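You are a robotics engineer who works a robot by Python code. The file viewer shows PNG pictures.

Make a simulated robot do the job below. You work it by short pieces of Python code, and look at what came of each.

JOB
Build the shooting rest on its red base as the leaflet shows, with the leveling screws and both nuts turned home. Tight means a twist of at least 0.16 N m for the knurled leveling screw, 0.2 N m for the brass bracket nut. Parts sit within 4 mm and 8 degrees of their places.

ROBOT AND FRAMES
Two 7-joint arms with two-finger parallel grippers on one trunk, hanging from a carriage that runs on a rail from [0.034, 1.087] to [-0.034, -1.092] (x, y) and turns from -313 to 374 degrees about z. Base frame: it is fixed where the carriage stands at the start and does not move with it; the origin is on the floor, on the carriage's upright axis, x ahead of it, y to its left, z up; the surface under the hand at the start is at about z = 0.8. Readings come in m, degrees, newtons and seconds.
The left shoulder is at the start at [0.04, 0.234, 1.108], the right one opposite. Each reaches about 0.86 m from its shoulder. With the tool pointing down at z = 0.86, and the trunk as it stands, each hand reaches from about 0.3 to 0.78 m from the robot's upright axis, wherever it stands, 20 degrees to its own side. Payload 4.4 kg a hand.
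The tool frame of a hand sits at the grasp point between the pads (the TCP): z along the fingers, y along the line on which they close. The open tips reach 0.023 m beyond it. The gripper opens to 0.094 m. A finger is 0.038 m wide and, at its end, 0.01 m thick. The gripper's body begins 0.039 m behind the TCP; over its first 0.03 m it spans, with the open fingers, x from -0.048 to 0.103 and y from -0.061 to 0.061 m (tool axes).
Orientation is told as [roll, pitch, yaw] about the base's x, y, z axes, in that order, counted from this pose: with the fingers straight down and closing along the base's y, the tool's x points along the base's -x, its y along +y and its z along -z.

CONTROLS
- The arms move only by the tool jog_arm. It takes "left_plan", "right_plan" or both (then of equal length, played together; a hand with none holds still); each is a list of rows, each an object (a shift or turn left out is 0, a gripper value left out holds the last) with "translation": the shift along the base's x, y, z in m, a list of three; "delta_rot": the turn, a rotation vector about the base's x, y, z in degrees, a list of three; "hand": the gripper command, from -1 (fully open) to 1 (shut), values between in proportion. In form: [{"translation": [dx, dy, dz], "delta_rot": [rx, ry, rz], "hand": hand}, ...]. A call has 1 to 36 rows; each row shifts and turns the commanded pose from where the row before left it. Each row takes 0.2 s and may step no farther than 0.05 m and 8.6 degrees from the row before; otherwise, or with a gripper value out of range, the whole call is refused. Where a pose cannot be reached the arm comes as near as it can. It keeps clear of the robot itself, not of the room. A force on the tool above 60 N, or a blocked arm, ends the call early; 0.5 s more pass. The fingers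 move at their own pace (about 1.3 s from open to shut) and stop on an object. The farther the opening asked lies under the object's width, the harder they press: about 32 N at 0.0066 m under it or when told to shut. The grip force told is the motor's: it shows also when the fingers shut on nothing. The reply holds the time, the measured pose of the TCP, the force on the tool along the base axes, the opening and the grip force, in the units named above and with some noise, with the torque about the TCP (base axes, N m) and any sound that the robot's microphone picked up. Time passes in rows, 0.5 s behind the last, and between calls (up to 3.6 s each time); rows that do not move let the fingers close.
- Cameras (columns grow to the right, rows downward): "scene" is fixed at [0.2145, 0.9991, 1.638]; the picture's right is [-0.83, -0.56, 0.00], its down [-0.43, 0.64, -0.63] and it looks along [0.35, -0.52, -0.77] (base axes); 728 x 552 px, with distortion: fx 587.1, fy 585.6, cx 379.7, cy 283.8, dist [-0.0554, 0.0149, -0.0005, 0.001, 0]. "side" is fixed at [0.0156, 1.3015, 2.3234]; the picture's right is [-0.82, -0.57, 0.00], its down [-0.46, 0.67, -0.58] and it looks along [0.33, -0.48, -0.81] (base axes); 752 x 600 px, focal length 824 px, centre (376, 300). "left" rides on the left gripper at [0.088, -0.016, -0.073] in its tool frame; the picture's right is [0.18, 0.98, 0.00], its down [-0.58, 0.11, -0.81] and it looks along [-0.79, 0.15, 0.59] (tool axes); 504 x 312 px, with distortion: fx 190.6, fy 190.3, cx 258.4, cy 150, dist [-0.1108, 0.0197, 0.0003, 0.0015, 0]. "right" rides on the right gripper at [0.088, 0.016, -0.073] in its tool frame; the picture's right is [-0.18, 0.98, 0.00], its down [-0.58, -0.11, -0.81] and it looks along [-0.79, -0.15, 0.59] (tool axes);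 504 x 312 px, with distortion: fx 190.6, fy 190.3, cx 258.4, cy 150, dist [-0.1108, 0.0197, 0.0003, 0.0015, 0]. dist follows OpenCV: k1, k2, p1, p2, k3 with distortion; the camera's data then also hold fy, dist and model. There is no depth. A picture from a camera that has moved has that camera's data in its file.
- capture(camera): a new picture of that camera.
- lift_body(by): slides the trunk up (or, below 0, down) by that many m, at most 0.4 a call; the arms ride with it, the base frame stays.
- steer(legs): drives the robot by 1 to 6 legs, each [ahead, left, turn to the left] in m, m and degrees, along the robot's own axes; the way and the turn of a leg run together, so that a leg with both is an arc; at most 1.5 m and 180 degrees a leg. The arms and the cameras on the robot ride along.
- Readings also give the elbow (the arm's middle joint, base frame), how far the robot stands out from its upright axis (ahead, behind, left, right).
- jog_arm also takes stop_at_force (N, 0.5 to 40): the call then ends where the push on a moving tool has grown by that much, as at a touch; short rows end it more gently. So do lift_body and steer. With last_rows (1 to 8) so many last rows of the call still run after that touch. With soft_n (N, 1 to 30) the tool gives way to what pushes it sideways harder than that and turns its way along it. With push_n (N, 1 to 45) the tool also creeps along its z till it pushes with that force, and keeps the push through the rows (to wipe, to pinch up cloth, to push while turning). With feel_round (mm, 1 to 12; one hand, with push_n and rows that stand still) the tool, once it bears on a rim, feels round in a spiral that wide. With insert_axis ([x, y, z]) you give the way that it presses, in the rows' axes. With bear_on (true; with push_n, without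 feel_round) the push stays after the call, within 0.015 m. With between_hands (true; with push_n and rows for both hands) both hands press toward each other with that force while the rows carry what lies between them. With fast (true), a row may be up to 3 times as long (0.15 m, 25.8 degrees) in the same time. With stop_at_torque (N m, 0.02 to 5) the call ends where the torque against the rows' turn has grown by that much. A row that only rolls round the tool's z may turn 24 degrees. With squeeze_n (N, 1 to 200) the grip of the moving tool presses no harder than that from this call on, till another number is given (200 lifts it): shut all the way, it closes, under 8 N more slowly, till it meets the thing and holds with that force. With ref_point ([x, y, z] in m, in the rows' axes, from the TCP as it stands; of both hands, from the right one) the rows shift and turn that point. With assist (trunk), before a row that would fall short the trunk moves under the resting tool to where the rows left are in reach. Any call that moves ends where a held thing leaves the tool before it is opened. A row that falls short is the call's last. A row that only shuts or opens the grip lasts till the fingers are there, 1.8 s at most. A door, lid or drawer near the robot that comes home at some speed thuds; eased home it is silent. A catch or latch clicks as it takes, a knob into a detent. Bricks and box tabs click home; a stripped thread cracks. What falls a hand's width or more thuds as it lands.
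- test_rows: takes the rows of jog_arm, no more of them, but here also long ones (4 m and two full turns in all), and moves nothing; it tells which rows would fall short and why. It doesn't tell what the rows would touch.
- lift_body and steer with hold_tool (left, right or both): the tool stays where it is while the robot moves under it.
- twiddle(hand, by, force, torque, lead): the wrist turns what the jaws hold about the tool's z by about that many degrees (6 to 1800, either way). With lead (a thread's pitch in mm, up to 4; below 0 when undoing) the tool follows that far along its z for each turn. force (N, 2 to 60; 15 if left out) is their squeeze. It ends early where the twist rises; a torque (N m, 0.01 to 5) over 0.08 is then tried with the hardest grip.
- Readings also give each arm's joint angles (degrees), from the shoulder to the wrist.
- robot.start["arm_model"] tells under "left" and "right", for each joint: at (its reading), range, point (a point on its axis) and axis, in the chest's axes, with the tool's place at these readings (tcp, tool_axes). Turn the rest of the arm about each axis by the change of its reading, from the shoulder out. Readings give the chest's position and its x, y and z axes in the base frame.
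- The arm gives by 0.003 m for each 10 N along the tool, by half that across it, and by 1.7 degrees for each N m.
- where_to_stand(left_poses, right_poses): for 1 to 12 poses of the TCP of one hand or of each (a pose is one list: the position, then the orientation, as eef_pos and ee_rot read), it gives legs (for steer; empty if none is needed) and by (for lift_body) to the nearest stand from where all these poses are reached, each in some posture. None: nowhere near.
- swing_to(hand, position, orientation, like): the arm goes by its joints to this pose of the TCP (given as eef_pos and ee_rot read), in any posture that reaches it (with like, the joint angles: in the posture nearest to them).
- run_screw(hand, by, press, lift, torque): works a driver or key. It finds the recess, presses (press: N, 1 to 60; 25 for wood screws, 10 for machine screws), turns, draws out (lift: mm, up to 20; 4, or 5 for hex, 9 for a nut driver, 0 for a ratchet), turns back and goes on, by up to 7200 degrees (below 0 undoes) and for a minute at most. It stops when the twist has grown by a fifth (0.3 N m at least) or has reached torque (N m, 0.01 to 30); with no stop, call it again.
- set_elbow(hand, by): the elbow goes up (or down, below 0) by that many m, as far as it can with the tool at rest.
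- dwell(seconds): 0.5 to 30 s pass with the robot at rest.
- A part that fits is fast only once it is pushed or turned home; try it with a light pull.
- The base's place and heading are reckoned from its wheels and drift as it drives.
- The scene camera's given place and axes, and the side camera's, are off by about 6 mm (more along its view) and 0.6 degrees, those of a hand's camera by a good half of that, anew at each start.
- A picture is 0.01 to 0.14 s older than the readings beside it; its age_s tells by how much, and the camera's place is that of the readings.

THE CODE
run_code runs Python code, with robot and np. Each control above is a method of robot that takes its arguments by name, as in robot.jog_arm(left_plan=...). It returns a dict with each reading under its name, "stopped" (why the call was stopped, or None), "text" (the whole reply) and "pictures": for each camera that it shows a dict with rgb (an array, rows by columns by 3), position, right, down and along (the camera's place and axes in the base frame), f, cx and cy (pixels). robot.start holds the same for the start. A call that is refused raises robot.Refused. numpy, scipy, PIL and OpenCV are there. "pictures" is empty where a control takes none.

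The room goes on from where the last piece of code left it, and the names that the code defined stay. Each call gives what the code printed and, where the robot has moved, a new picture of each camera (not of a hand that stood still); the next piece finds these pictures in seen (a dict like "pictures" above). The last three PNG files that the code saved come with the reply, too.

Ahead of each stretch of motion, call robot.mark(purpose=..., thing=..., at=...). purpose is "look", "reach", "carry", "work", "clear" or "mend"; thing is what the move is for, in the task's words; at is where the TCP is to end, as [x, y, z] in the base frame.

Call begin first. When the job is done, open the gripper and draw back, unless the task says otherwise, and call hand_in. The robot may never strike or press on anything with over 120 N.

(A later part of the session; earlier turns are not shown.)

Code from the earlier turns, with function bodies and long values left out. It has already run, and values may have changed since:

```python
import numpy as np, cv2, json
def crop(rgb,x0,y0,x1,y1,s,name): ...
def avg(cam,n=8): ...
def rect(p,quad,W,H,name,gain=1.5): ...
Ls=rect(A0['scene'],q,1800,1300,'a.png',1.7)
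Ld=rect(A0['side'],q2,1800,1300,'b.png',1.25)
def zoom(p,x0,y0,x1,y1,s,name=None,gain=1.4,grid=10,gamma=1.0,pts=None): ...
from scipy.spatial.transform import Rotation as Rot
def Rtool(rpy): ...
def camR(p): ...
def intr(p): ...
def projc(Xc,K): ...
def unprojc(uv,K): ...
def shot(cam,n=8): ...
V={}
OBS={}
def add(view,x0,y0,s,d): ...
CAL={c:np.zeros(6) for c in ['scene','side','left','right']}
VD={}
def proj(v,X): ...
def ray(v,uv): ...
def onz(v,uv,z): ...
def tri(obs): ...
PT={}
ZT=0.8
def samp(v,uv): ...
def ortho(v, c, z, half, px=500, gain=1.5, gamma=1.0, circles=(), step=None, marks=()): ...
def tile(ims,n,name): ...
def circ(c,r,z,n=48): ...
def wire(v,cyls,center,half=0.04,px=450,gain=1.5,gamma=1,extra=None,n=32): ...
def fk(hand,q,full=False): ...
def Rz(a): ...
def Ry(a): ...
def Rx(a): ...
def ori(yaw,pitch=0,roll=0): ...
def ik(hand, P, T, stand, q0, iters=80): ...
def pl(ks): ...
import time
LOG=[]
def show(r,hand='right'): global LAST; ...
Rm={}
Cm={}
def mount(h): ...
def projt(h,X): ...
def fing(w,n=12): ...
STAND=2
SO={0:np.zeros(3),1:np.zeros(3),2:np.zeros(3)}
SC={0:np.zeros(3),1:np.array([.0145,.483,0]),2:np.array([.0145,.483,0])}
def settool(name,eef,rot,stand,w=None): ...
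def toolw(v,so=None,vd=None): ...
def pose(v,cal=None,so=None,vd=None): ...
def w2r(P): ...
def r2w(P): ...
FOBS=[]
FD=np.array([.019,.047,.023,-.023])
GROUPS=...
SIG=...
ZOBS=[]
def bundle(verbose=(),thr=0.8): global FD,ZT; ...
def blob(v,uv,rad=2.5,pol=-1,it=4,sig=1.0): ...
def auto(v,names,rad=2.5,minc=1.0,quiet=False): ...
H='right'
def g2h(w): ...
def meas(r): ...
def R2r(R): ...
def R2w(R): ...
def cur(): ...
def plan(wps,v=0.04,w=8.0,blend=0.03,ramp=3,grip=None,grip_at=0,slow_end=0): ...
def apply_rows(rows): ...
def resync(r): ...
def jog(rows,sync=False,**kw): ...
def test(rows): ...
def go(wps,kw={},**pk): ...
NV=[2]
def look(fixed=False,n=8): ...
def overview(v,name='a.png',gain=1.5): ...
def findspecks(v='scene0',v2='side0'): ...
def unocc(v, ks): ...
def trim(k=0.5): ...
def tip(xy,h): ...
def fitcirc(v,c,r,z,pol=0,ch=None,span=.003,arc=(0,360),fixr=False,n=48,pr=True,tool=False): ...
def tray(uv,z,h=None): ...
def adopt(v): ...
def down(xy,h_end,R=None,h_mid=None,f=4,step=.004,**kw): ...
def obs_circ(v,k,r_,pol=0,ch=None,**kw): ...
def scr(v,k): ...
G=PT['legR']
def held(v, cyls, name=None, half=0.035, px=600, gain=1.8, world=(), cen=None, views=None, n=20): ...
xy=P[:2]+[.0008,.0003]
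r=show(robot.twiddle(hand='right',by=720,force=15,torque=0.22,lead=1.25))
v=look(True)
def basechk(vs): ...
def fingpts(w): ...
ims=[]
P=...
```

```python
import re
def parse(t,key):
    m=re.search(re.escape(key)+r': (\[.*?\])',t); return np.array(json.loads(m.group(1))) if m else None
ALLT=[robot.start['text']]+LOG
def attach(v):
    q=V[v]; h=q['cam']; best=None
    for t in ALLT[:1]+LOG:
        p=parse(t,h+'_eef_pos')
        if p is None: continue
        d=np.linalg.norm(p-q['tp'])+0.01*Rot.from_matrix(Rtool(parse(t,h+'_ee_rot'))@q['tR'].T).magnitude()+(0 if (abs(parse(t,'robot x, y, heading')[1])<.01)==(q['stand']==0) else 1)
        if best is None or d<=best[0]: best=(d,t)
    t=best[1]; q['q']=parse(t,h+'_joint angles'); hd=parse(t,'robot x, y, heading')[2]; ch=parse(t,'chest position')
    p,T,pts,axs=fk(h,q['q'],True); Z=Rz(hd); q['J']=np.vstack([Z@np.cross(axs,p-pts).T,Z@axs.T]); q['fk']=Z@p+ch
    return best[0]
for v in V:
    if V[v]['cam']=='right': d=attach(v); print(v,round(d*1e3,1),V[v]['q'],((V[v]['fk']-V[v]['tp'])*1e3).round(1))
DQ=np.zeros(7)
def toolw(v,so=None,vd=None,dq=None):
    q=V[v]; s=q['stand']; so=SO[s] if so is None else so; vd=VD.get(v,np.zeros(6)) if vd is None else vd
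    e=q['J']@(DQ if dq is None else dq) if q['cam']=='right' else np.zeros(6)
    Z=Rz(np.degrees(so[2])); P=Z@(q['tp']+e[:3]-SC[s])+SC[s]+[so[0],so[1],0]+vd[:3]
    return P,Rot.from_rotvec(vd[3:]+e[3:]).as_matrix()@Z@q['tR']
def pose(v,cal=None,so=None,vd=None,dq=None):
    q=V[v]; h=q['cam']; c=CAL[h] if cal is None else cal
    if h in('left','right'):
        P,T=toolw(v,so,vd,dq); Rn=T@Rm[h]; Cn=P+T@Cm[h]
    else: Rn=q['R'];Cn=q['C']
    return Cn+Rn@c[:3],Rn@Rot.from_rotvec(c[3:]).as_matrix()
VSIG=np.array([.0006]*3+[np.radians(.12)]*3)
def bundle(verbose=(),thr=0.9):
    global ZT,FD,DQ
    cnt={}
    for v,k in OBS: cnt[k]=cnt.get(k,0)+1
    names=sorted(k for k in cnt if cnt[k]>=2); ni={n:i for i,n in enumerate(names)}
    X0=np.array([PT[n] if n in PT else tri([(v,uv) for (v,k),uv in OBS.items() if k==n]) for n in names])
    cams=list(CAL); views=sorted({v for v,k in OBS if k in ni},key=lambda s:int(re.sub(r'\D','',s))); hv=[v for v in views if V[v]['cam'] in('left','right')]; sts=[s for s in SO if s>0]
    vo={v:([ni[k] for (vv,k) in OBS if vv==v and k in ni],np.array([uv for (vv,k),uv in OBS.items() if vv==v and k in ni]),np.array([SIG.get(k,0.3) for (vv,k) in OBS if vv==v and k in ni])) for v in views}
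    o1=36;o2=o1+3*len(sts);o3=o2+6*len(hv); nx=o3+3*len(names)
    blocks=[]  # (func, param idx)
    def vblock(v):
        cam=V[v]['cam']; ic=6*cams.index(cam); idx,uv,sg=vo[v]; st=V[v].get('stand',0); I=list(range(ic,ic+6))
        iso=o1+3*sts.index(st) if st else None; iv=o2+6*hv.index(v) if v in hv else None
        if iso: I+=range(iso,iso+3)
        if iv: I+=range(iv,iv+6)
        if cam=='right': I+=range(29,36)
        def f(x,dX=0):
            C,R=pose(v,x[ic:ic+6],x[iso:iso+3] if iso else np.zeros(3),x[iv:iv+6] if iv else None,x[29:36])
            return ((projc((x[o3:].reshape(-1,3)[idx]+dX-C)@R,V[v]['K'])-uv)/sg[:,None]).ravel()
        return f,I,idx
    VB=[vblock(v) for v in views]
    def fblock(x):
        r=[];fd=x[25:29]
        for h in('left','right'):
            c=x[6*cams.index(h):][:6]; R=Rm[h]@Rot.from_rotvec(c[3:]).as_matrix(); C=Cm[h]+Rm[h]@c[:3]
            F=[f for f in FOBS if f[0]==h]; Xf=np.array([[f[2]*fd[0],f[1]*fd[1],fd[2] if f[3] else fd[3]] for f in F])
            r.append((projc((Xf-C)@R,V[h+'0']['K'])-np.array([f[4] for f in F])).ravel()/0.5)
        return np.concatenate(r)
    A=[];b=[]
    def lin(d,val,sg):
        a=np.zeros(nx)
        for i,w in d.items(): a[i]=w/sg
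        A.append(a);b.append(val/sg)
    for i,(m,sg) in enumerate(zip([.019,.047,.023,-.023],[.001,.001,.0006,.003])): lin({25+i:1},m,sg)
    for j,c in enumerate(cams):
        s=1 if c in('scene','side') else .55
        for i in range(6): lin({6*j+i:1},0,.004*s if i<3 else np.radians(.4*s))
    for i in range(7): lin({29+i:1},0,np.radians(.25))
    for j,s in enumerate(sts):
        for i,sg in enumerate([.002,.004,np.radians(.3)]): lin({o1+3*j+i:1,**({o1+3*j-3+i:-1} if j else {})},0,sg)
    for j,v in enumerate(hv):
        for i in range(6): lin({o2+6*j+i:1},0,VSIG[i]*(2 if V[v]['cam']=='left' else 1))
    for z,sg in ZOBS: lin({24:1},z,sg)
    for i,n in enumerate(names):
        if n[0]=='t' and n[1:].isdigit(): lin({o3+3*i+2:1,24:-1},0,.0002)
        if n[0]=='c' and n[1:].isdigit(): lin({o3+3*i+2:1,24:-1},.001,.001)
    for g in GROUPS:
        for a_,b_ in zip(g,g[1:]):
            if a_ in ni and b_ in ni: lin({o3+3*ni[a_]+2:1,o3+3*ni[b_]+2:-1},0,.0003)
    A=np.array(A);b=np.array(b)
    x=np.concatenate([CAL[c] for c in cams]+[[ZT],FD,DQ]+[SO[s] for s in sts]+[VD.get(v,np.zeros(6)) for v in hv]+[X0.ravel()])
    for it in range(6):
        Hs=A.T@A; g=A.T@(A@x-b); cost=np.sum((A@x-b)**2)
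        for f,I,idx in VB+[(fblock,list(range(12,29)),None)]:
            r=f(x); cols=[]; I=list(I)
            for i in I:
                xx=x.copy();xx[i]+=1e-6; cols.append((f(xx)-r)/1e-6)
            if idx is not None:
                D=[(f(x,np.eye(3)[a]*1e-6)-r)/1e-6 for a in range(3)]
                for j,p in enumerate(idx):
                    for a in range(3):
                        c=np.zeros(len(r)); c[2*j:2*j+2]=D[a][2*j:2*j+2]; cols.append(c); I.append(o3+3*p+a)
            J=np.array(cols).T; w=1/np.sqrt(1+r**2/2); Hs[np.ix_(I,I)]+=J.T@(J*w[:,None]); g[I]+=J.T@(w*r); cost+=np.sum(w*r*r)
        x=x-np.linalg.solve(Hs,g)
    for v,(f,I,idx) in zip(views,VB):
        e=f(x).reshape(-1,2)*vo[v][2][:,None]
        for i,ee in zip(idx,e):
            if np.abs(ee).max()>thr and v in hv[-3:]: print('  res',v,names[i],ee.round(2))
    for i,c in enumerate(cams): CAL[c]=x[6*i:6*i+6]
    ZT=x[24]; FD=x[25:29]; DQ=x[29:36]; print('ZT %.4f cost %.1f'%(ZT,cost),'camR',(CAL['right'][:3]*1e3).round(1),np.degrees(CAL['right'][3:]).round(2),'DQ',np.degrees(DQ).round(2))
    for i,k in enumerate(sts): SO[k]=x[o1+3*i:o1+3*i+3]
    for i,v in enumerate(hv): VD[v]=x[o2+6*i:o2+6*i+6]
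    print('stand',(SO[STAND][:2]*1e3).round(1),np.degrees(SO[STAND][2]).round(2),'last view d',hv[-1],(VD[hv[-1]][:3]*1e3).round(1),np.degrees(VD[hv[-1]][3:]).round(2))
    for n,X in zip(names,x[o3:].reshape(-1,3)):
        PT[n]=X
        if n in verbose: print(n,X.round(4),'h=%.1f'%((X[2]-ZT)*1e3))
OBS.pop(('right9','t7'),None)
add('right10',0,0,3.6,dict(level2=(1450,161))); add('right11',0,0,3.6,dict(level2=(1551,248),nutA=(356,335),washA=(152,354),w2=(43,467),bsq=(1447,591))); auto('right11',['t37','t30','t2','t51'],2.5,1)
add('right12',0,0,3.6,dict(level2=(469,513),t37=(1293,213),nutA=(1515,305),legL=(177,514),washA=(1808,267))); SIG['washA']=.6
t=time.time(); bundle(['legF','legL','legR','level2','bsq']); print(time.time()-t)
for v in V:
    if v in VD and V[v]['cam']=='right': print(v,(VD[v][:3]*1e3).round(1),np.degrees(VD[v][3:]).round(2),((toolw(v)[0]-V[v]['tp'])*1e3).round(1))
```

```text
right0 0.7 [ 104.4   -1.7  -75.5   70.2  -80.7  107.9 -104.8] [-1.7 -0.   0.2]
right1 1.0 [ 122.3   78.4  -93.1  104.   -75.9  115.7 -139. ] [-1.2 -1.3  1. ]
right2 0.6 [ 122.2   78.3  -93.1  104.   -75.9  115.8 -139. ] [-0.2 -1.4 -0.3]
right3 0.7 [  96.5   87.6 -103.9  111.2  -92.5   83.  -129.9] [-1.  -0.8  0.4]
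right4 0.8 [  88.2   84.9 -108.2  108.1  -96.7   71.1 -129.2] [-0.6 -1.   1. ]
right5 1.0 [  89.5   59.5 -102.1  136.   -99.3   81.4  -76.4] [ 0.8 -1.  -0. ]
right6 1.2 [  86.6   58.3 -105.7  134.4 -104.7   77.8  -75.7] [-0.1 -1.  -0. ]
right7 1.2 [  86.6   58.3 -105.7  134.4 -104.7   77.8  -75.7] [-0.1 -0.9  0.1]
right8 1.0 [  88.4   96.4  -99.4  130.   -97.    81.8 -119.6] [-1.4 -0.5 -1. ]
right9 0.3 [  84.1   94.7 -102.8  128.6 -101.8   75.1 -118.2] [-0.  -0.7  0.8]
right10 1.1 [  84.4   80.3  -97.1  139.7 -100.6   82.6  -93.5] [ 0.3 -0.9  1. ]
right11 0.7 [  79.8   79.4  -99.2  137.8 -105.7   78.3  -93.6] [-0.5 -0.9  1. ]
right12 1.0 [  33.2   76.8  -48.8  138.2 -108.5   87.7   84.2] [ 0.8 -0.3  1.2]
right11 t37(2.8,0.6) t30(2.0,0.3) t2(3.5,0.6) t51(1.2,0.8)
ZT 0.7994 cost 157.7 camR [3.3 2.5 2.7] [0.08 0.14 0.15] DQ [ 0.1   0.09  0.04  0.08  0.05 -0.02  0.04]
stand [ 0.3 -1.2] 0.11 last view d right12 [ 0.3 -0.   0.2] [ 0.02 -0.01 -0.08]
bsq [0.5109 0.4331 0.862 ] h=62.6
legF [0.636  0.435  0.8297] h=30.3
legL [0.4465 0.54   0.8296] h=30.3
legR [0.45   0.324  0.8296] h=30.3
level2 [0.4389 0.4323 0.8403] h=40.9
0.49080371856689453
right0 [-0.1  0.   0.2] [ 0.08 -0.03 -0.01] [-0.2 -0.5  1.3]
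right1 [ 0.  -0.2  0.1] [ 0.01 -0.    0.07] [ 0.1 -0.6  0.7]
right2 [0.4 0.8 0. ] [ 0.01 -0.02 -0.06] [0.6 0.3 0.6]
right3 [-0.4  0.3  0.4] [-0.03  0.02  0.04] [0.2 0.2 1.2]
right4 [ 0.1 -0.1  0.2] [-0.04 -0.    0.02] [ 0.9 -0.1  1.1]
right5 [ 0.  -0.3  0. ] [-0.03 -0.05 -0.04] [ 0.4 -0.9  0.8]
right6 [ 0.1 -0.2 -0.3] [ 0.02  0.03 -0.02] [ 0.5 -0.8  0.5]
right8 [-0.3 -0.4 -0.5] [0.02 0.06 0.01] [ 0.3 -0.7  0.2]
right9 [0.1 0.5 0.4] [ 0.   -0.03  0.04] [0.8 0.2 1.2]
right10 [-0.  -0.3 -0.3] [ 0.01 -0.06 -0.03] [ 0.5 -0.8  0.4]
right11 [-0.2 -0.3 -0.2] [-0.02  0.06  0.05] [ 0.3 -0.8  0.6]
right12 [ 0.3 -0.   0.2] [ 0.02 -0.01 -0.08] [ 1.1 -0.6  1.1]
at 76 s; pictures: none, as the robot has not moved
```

```python
_meas0=meas
def meas(r):
    P,T=_meas0(r); p,_,pts,axs=fk(H,r[H+'_joint angles'],True); Z=Rz(r['robot x, y, heading'][2]); e=np.vstack([Z@np.cross(axs,p-pts).T,Z@axs.T])@DQ
    return P+e[:3],Rot.from_rotvec(e[3:]).as_matrix()@T
def look(fixed=False,n=8):
    NV[0]+=1; name=H+str(NV[0]); V[name]=shot(H,n); settool(name,LAST[H+'_eef_pos'],LAST[H+'_ee_rot'],STAND,LAST[H+'_gripper_width']); q=V[name]
    q['q']=np.array(LAST[H+'_joint angles']); p,T,pts,axs=fk(H,q['q'],True); Z=Rz(LAST['robot x, y, heading'][2]); q['J']=np.vstack([Z@np.cross(axs,p-pts).T,Z@axs.T])
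    if fixed: V['scene%d'%NV[0]]=shot('scene',4); V['side%d'%NV[0]]=shot('side',4)
    print('view',name); return name
def height(v,xy,r,z0,**kw):
    z=z0; C,R=pose(v); c=np.array(xy[:2])
    for i in range(3):
        c,rr=fitcirc(v,xy,r,z,pr=False,**kw); d=np.array([*c,z])-C; t=np.dot(np.array(xy[:2])-C[:2],d[:2])/np.dot(d[:2],d[:2]); z=C[2]+t*d[2]
    c,rr=fitcirc(v,xy,r,z,pr=False,**kw)
    print(v,'h %.1f'%((z-ZT)*1e3),'r %.2f'%(rr*1e3),'side off mm',((c-xy[:2])*1e3).round(1)); return z
G=PT['legR']
z11=height('right11',G,.016,ZT+.053,span=.002); z12=height('right12',G,.016,ZT+.052,span=.002)
print([((toolw(v)[0][2]-.023-ZT)*1e3).round(1) for v in('right9','right11','right12')],(PT['S2'][2]-ZT))
tile([wire(v,[(G,.016,z-.012,z),(G,.017,None,G[2])],[*G[:2],z-.012],.03,700,2,n=24) for v,z in(('right11',z11),('right12',z12))],2,'a.png')
```

```text
right11 h 53.7 r 15.49 side off mm [-0.1 -0.5]
right12 h 50.4 r 15.69 side off mm [-0.1 -0.2]
[np.float64(32.9), np.float64(41.1), np.float64(38.2)] 0.04476652287569327
at 76 s; pictures: a.png
```

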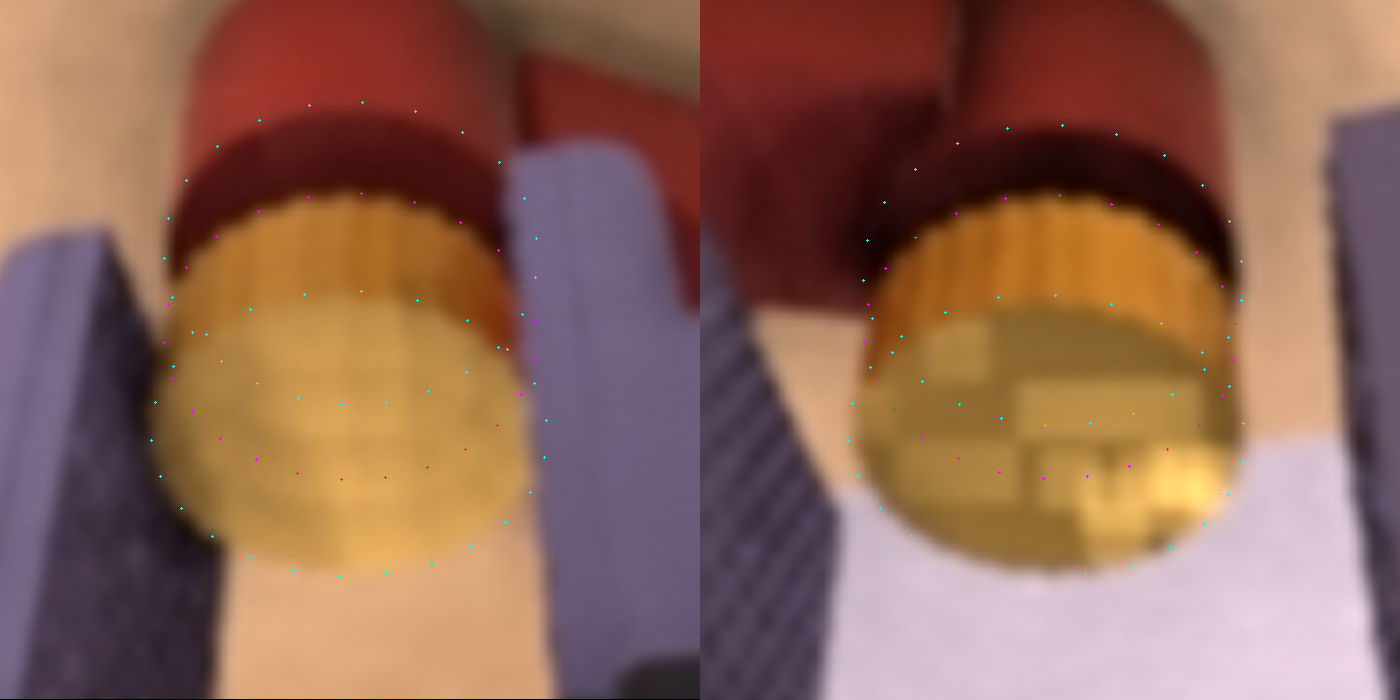

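```python
adopt('right12'); P,T=cur()
r=go([P+[0,0,.0042]],ramp=1)
r=show(robot.twiddle(hand='right',by=1800,force=15,torque=0.22,lead=1.25)); resync(r)
v=look(True); overview(v,gain=1.7); P,T=cur(); print(P,(P[2]-.023-ZT)*1e3)
```

```text
time_s: 76.4 | eef_pos: [0.4476, 0.325, 0.8647] | ee_rot: [-0.7, 0.2, 179.2] | contact_force: [0.0, 0.0, 0.0] | moment: [-0.02, 0.0, 0.0] | gripper_width: 0.0481 | finger_force: 0.1 | joint angles: [33.7, 77.0, -48.4, 138.5, -107.7, 88.3, 84.3] | right joints allow a turn about the tool's z of: [90.0, -250.0] | robot x, y, heading: [0.013, 0.4878, 26.1] | chest position: [0.0155, 0.4835, 1.1203]
   meas-cmd mm [-1.3  1.1  0.8] deg [-0.03 -0.03  0.  ] world [0.4483 0.3245 0.8656] tip h 43.2
time_s: 133.7 | eef_pos: [0.4498, 0.3251, 0.8607] | ee_rot: [-0.7, 0.5, -126.5] | contact_force: [0.3, -0.4, 0.3] | mean force: [-0.22, 0.15, -0.02] | moment: [0.0, 0.0, 0.0] | gripper_width: 0.0473 | finger_force: 0.2 | joint angles: [24.2, 74.6, -38.0, 137.9, -108.5, 91.1, 28.4] | robot x, y, heading: [0.013, 0.4878, 26.1] | chest position: [0.0155, 0.4835, 1.1203] | fingers rolled: 715.0 | strokes: 6 | stopped: the twist at the wrist rose to the torque asked for
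STOPPED: the twist at the wrist rose to the torque asked for
view right13
[0.4505537  0.32461117 0.8616609 ] 39.2760969860001
at 134 s; pictures: scene, right, side, a.png
```

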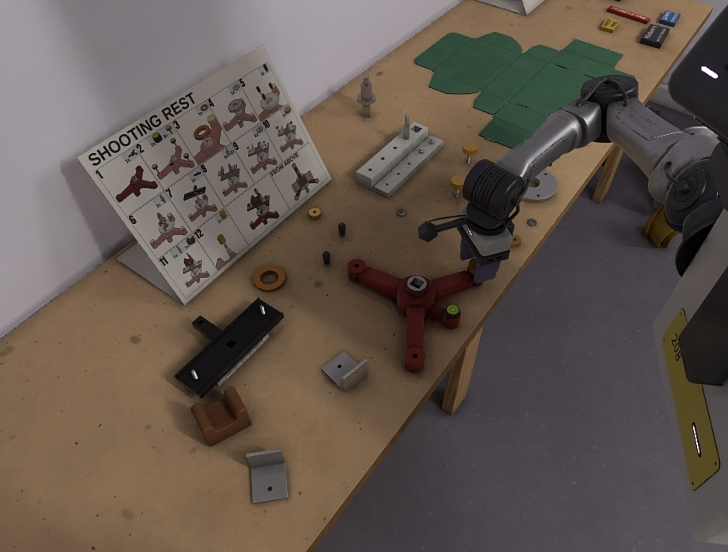

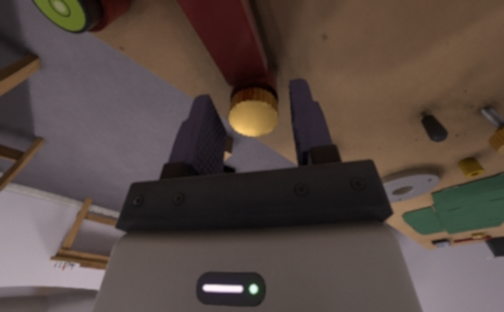

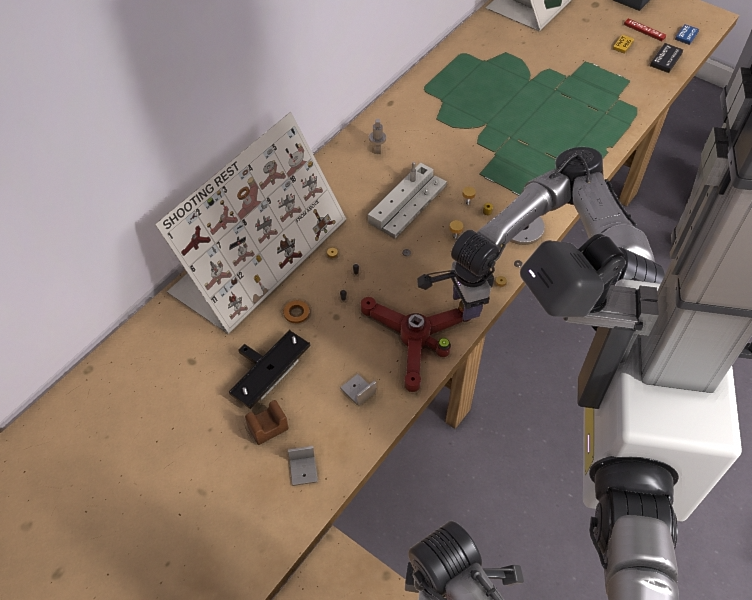

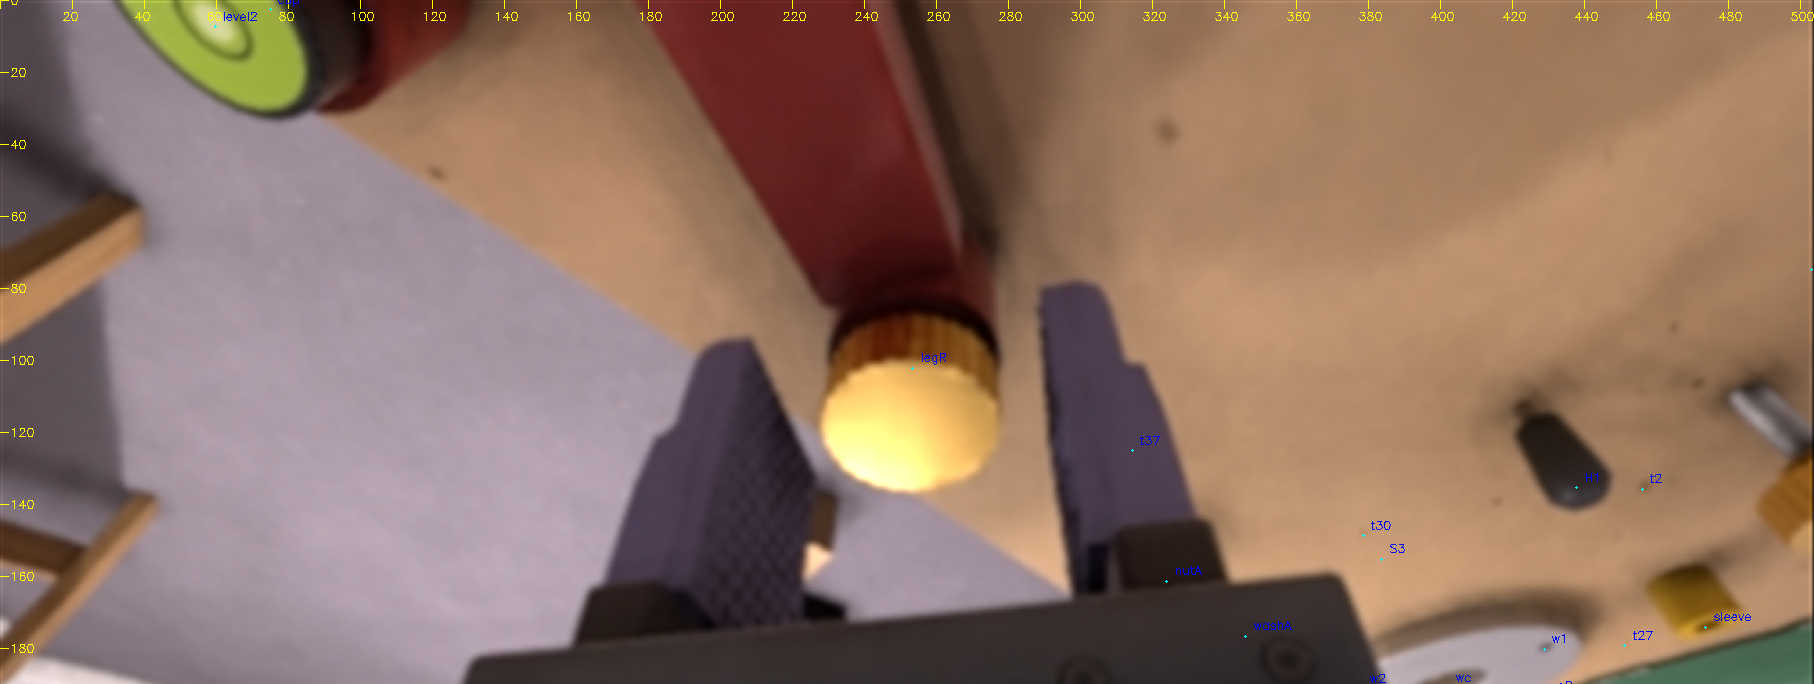

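```python
auto('right13',['t2','t30'],2.5,1); add('right13',0,0,3.6,dict(w1=(1546,648),sleeve=(1703,626),level2=(220,24)))
bundle()
z13=height('right13',G,.016,ZT+.048,span=.002); basechk(['scene13'])
ims=[wire(v,[(G,.016,z13-.012,z13),(G,.0165,None,G[2])],[*G[:2],z13-.012],.03,600,2,n=16) for v in('right13','scene13')]
ims.append(zoom(V['right4'],45,140,115,190,600/70,None,1.8,0))
tile(ims,3,'a.png')
Lm=(Ls.astype(float)/1.7+np.roll(Ld.astype(float)/1.25*.78,(-7,-2),(0,1)))/2*1.7
Lm=np.clip(Lm,0,255).astype(np.uint8)
tile([cv2.resize(Lm[y:y+380,x:x+380],None,fx=1.6,fy=1.6,interpolation=cv2.INTER_CUBIC) for x,y in((720,130),(1070,130),(1420,130),(30,510),(800,900),(1320,900))],3,'b.png')
```

```text
right13 t2(4.7,1.1) t30(1.9,0.7)
ZT 0.7992 cost 165.1 camR [3.3 2.4 2.8] [0.07 0.14 0.15] DQ [ 0.09  0.09  0.04  0.08  0.06 -0.02  0.05]
stand [ 0.3 -1.2] 0.11 last view d right13 [-0.3  0.2  0.5] [-0.01  0.02 -0.03]
right13 h 48.3 r 15.75 side off mm [-0.1  0.1]
scene13 [('legF', array([-0.31,  0.05]), np.float32(10.7)), ('legL', array([0.09, 0.24]), np.float32(12.0))]
at 134 s; pictures: a.png, b.png
```

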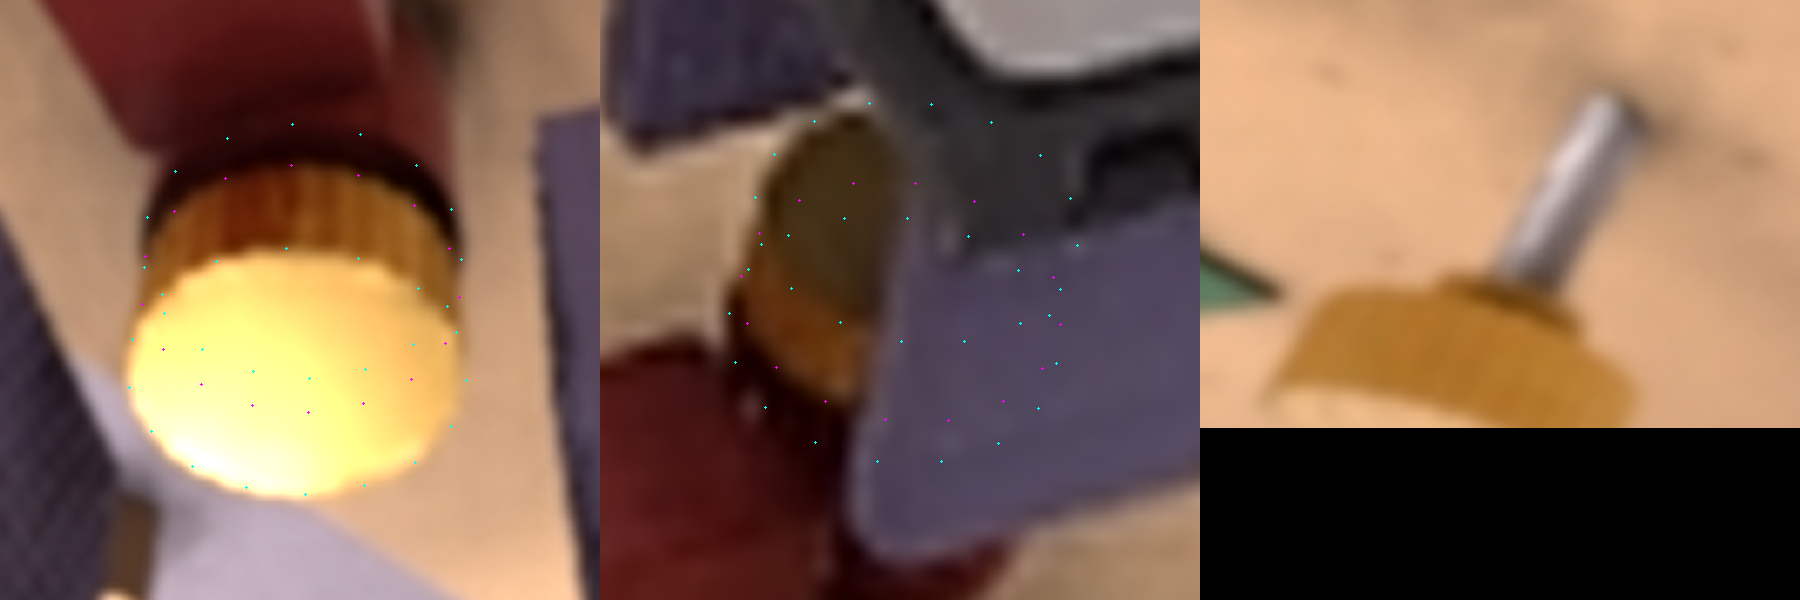

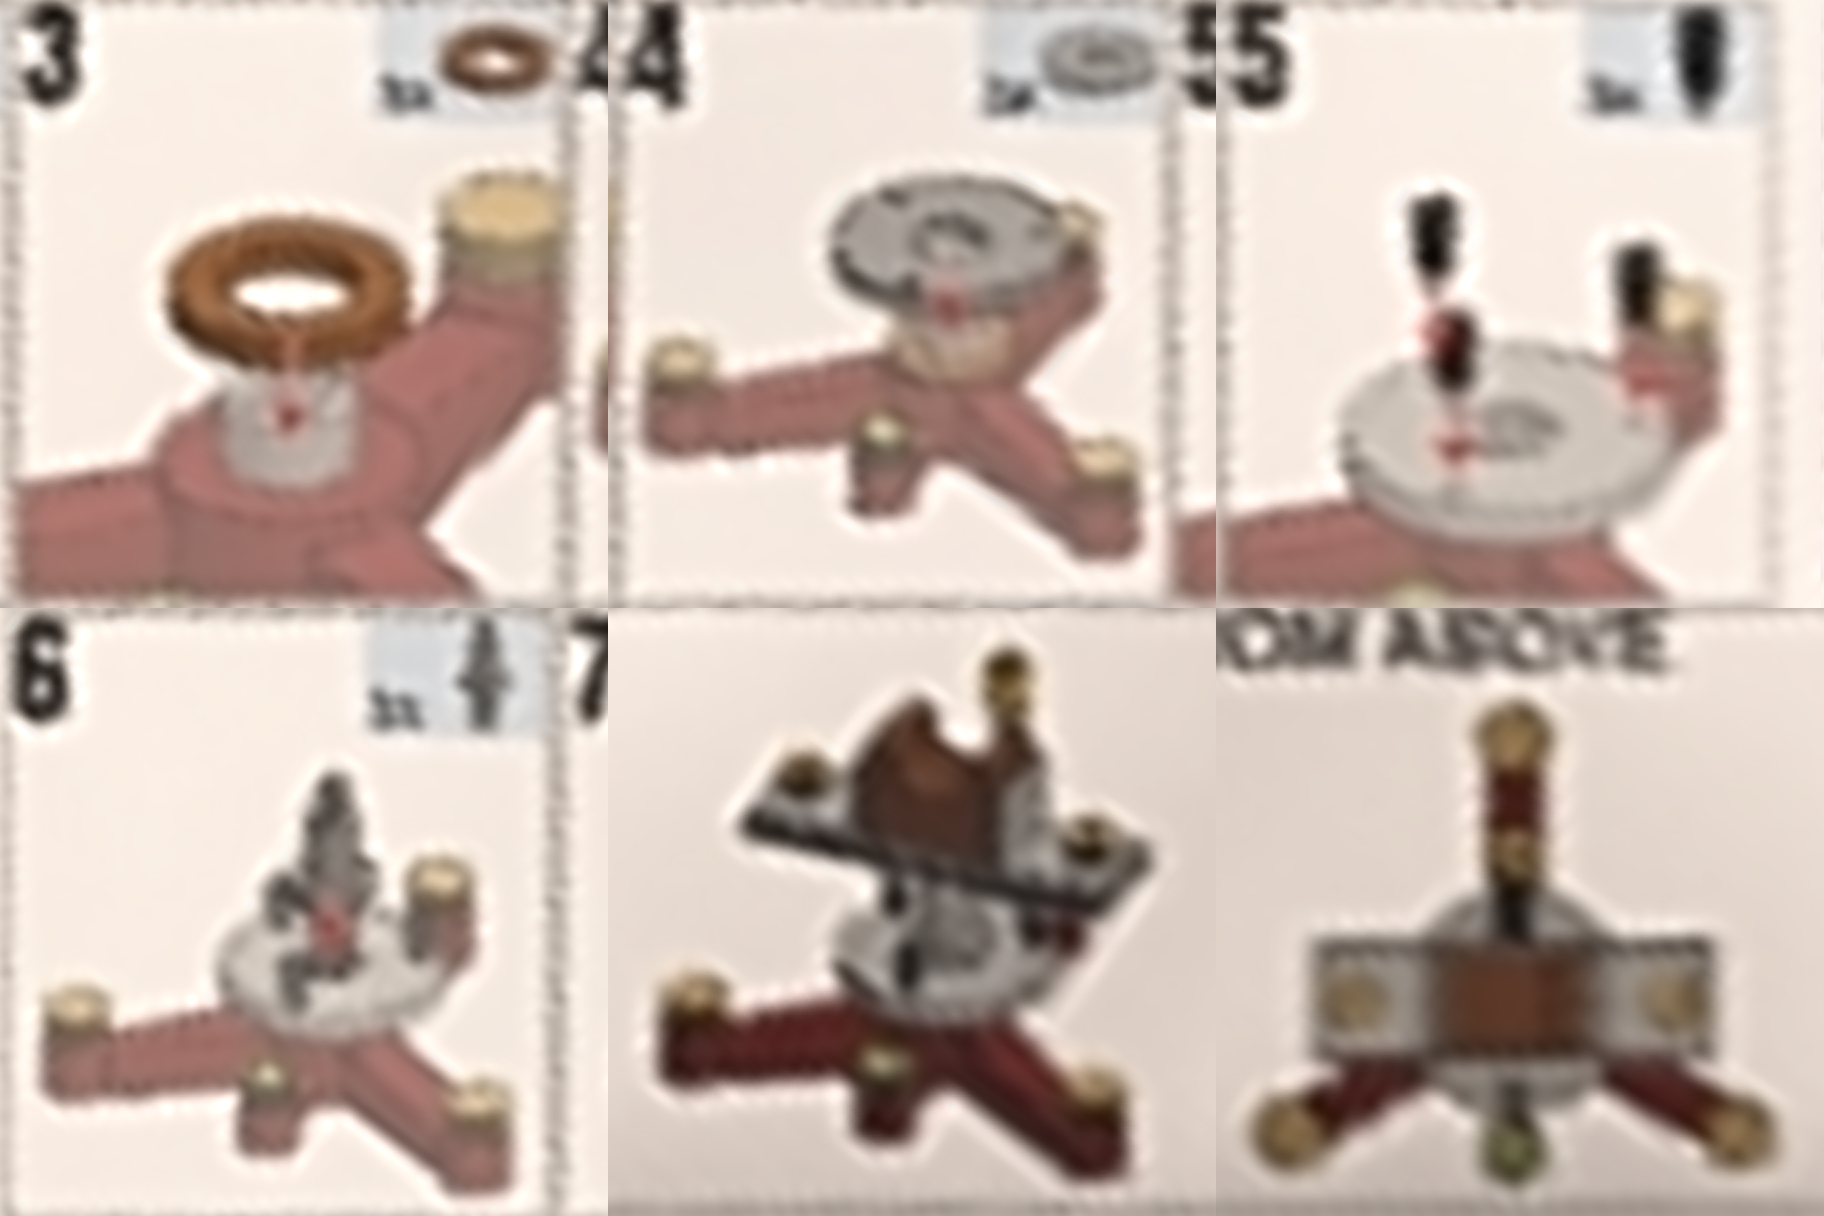

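```python
adopt('right13'); P,T=cur(); S=PT['S2']; print(S)
robot.mark(purpose='reach',thing='knurled leveling screw',at=tip(S,.035).tolist())
rows=plan([(tip(P,.085),T),(tip(S,.085),ori(-90)),tip(S,.0345)],blend=.03,grip=.052,slow_end=3)
test(rows); r=jog(rows); v=look(); overview(v)
```

```text
[0.59037299 0.13873571 0.84400167]
test: 12 every row is in reach
time_s: 136.5 | eef_pos: [0.5892, 0.139, 0.8558] | ee_rot: [-0.4, -0.1, -90.1] | contact_force: [0.2, 0.4, -0.3] | moment: [-0.04, -0.02, -0.03] | gripper_width: 0.0513 | finger_force: 0.0 | joint angles: [19.7, 94.4, -39.3, 106.2, -91.2, 70.4, -49.4] | right joints allow a turn about the tool's z of: [220.0, -120.0] | robot x, y, heading: [0.013, 0.4878, 26.1] | chest position: [0.0151, 0.4834, 1.1122]
   meas-cmd mm [0.1 0.4 0.3] deg [-0.05  0.28 -0.01] world [0.5904 0.1391 0.857 ] tip h 34.8
view right14
at 137 s; pictures: scene, right, side, a.png
```

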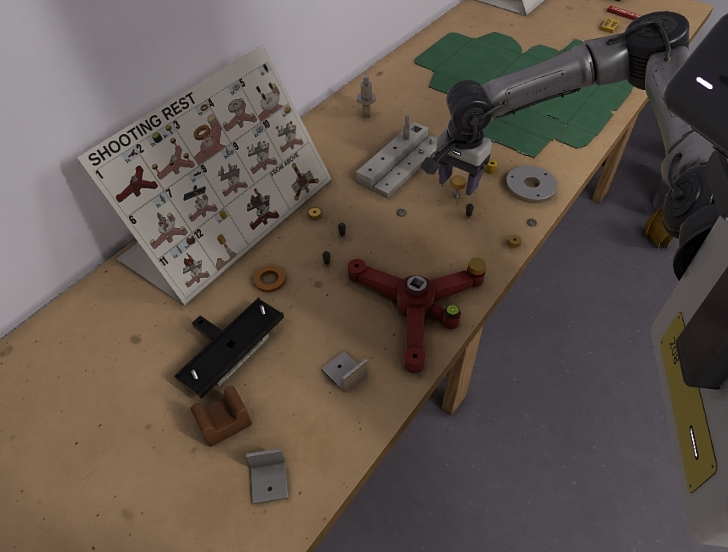

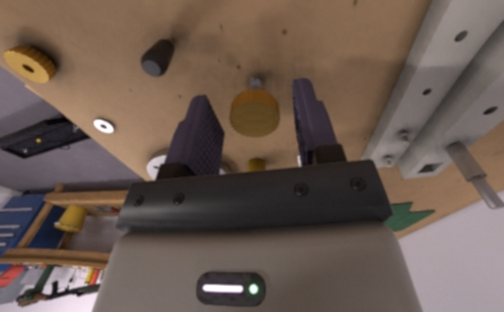

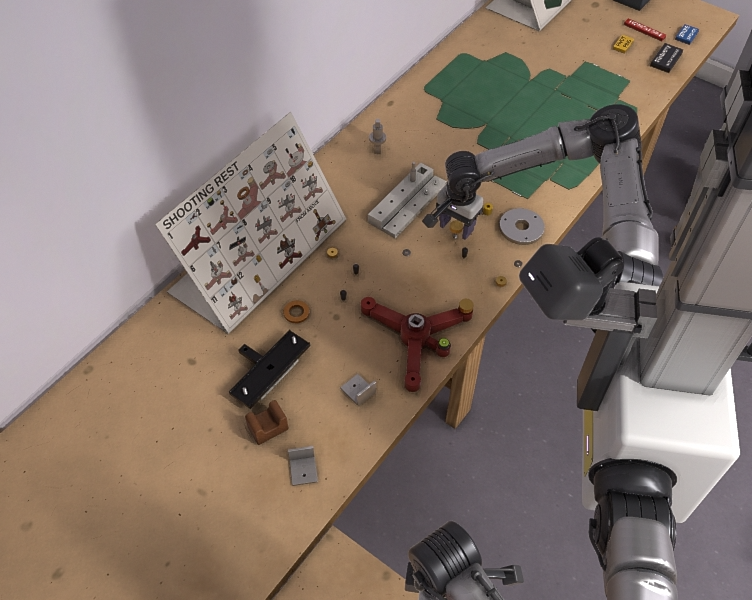

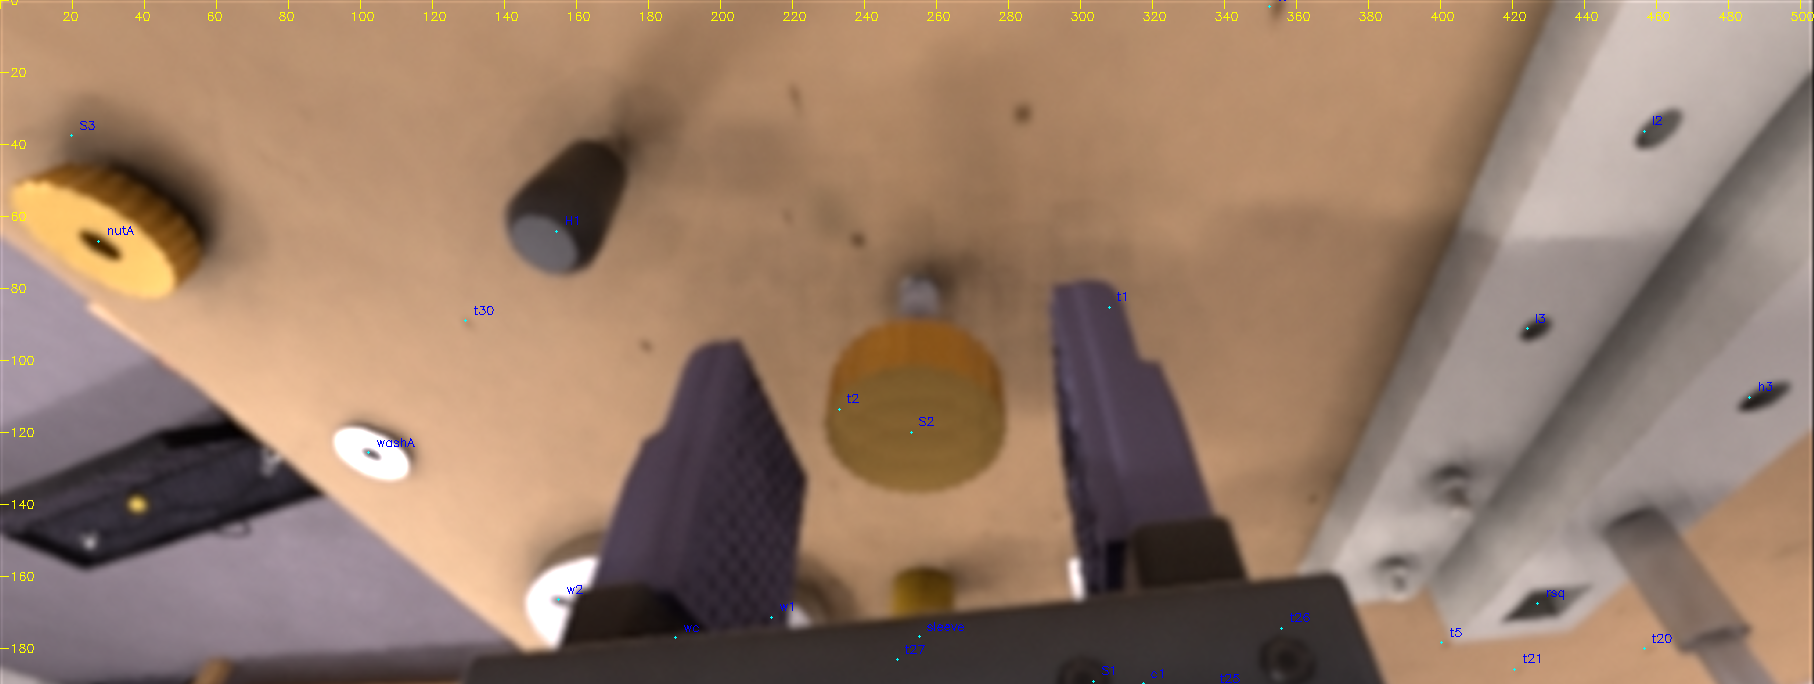

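```python
add('right14',0,0,3.6,dict(nutA=(101,244),washA=(372,453),l2=(1658,128),l3=(1535,328),h3=(1764,396),w2=(560,600),rsq=(1546,602))); auto('right14',['t30','t5'],3,1)
obs_circ('right14','S2',.016,ch=(0,1,-.6),pol=0,span=.002)
# handle tops: flat face centre
for kk in [k for k in OBS if k[1] in('H1','H2','H3')]: del OBS[kk]
add('right14',0,0,3.6,dict(H1=(543,243))); add('right4',0,0,3.6,dict(H1=(611,217))); SIG['H1']=.4
bundle(['S2','S1','H1','legF','legL','rsq'])
adopt('right14'); P,T=cur(); c,_=fitcirc('right14',[0,0],.016,P[2]-PT['S2'][2],span=.002,tool=True); print(P, T.T@(PT['S2']-P))
YC=-0.0004
```

```text
right14 t30(3.2,1.1) t5(3.3,1.3)
right14 circle [0.591  0.1379] r 15.82 mad 0.22
ZT 0.7990 cost 174.3 camR [3.2 2.3 2.7] [0.01 0.18 0.19] DQ [ 0.09 -0.01 -0.01  0.04  0.06 -0.    0.06]
stand [ 0.3 -0.9] 0.07 last view d right14 [-0.5 -0.1 -0.3] [-0.03  0.03 -0.13]
H1 [0.5396 0.1807 0.8325] h=33.5
S1 [0.6225 0.0285 0.8439] h=44.9
S2 [0.5903 0.1392 0.8439] h=44.9
legF [0.636  0.4355 0.8293] h=30.3
legL [0.4464 0.5404 0.8292] h=30.2
rsq [0.7615 0.0243 0.8308] h=31.8
right14 circle [0.0014 0.0007] r 15.74 mad 0.14
[0.58980876 0.13807227 0.85565547] [0.00111025 0.00059803 0.01178433]
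at 137 s; pictures: none, as the robot has not moved
```

```python
def close(dtool=(0,0),sq=30,dz=0):
    P,T=cur(); d=R2r(T)@np.array([dtool[0],dtool[1],0]); d[2]=dz
    rows=([{'translation':d.tolist()}] if np.linalg.norm(d)>3e-4 else [])+[{'hand':1.0}]
    return jog(rows,squeeze_n=sq)
r=close((.0012,.0010)); v=look()
ZS=toolw(v)[0][2]-PT['S2'][2]
c,_=fitcirc(v,[0,0],.016,ZS,span=.002,tool=True,fixr=True); print(ZS)
if .028<r['right_gripper_width']<.033:
    G=PT['legF']; P,T=cur()
    robot.mark(purpose='carry',thing='knurled leveling screw',at=tip(G,.043).tolist())
    r=go([tip(P,.088),(tip(G,.078),ori(-90))],blend=.035); v=look(True); overview(v)
```

```text
time_s: 137.6 | eef_pos: [0.5896, 0.1397, 0.8568] | ee_rot: [-0.4, 0.0, -90.1] | contact_force: [-0.3, -0.7, -0.5] | moment: [0.01, 0.01, -0.01] | gripper_width: 0.0308 | finger_force: 32.1 | joint angles: [19.8, 94.0, -39.0, 106.2, -91.4, 71.0, -49.2] | right joints allow a turn about the tool's z of: [220.0, -120.0] | robot x, y, heading: [0.013, 0.4878, 26.1] | chest position: [0.0151, 0.4834, 1.1122]
   meas-cmd mm [-0.4  0.8  1.6] deg [ 0.11 -0.06  0.1 ] world [0.5904 0.1401 0.8572] tip h 35.3
view right15
right15 circle [ 0.     -0.0002] r 16.00 mad 0.27
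0.012346149506018977
time_s: 140.3 | eef_pos: [0.636, 0.4358, 0.8991] | ee_rot: [-0.1, 0.1, -90.3] | contact_force: [-0.8, -0.8, -0.9] | moment: [0.0, -0.04, -0.03] | gripper_width: 0.0308 | finger_force: 31.8 | joint angles: [60.1, 49.8, -55.3, 98.4, -107.3, 102.9, -22.8] | right joints allow a turn about the tool's z of: [200.0, -150.0] | robot x, y, heading: [0.013, 0.4878, 26.1] | chest position: [0.0149, 0.4834, 1.1118]
   meas-cmd mm [ 0.3  0.5 -0.1] deg [ 0.17  0.06 -0.23] world [0.6363 0.436  0.8999] tip h 77.9
view right16
at 140 s; pictures: scene, right, side, a.png
```

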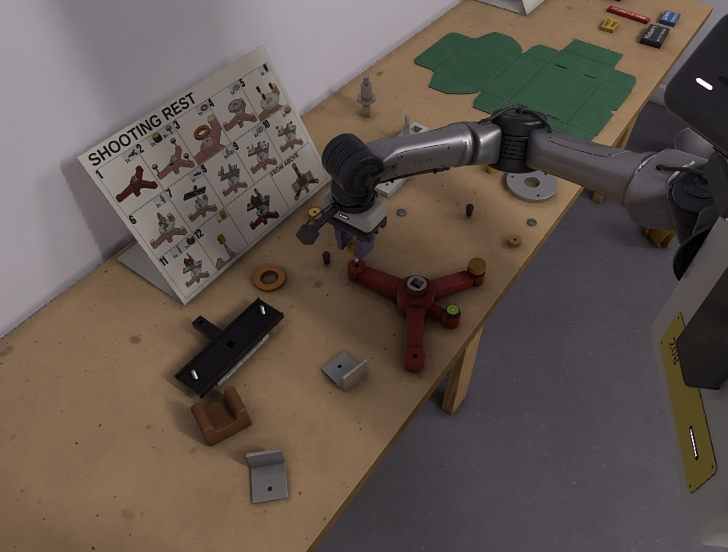

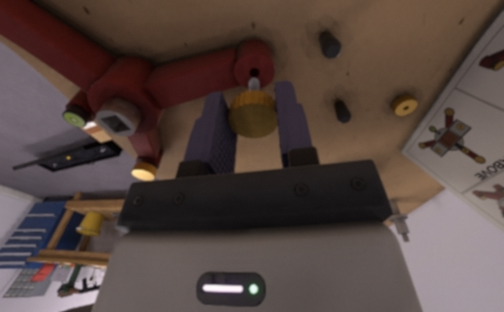

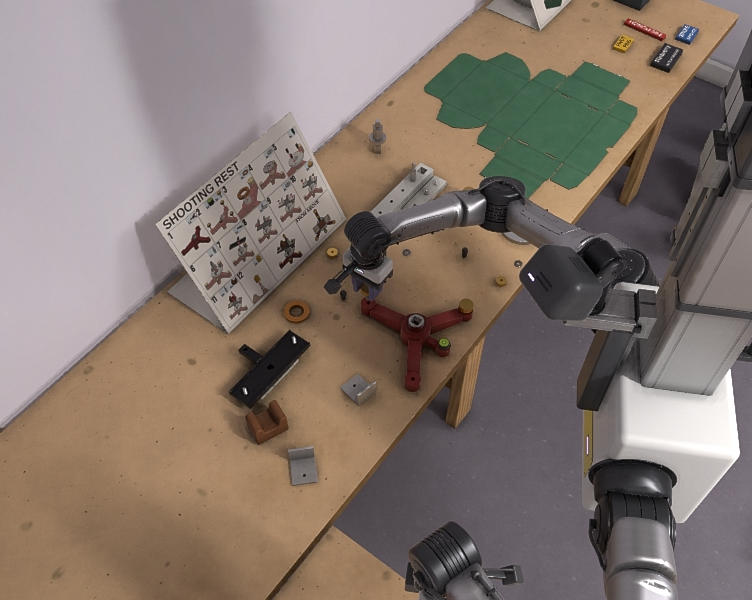

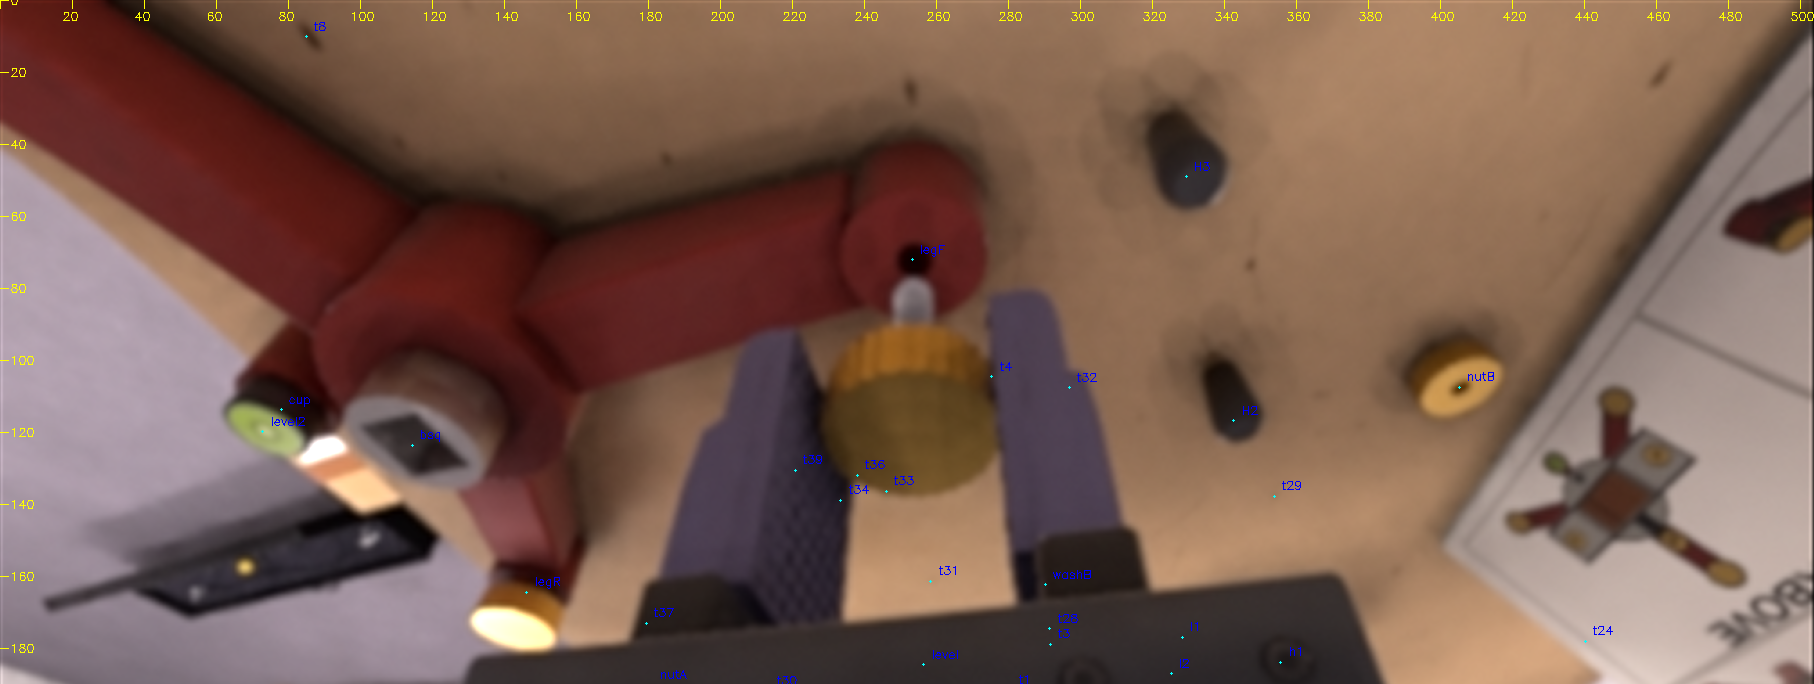

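```python
print('elbow',LAST['right_elbow'])
v='right16'
auto(v,['t29','t24','t8','nutB'],2.5,1); add(v,0,0,3.6,dict(level2=(264,430)))
obs_circ(v,'bsq',.0165,pol=-1,span=.002); obs_circ(v,'legF',.004,pol=1,span=.002,arc=(-30,210),fixr=True)
bundle(['legF','bsq','nutB'])
ch,_=fitcirc(v,[0,0],.016,ZS,span=.002,tool=True,fixr=True); G=PT['legF']
held(v,[(*ch,.016,ZS),(*ch,.016,ZS+.012),(*ch,.004,ZS+.045)],'a.png',.025,world=[(G,.004,G[2])])
P,T=toolw(v); tp=P+T@[*ch,ZS+.045]; print('tip',tp,'hole',G,(G-tp)*1e3)
```

```text
elbow [0.4887, 0.1525, 0.9959]
right16 t29(1.4,0.3) t24(2.0,0.6) t8(7.1,1.2) nutB(15.1,0.6)
right16 circle [0.5113 0.4329] r 16.68 mad 0.08
right16 circle [0.6366 0.4353] r 4.00 mad 0.07
ZT 0.7988 cost 178.9 camR [3.1 2.3 2.6] [-0.01  0.19  0.2 ] DQ [ 0.09 -0.03 -0.03  0.01  0.06  0.01  0.08]
stand [ 0.3 -0.9] 0.08 last view d right16 [-0.4  0.1  0.1] [-0.05  0.01  0.  ]
bsq [0.5109 0.4334 0.8615] h=62.7
legF [0.6362 0.4355 0.8292] h=30.4
nutB [0.7991 0.3525 0.8105] h=11.7
right16 circle [ 0.     -0.0003] r 16.00 mad 0.33
tip [0.63642922 0.43606595 0.84240141] hole [0.63615338 0.43549177 0.82917344] [ -0.27583615  -0.57418499 -13.22797143]
at 140 s; pictures: a.png
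```

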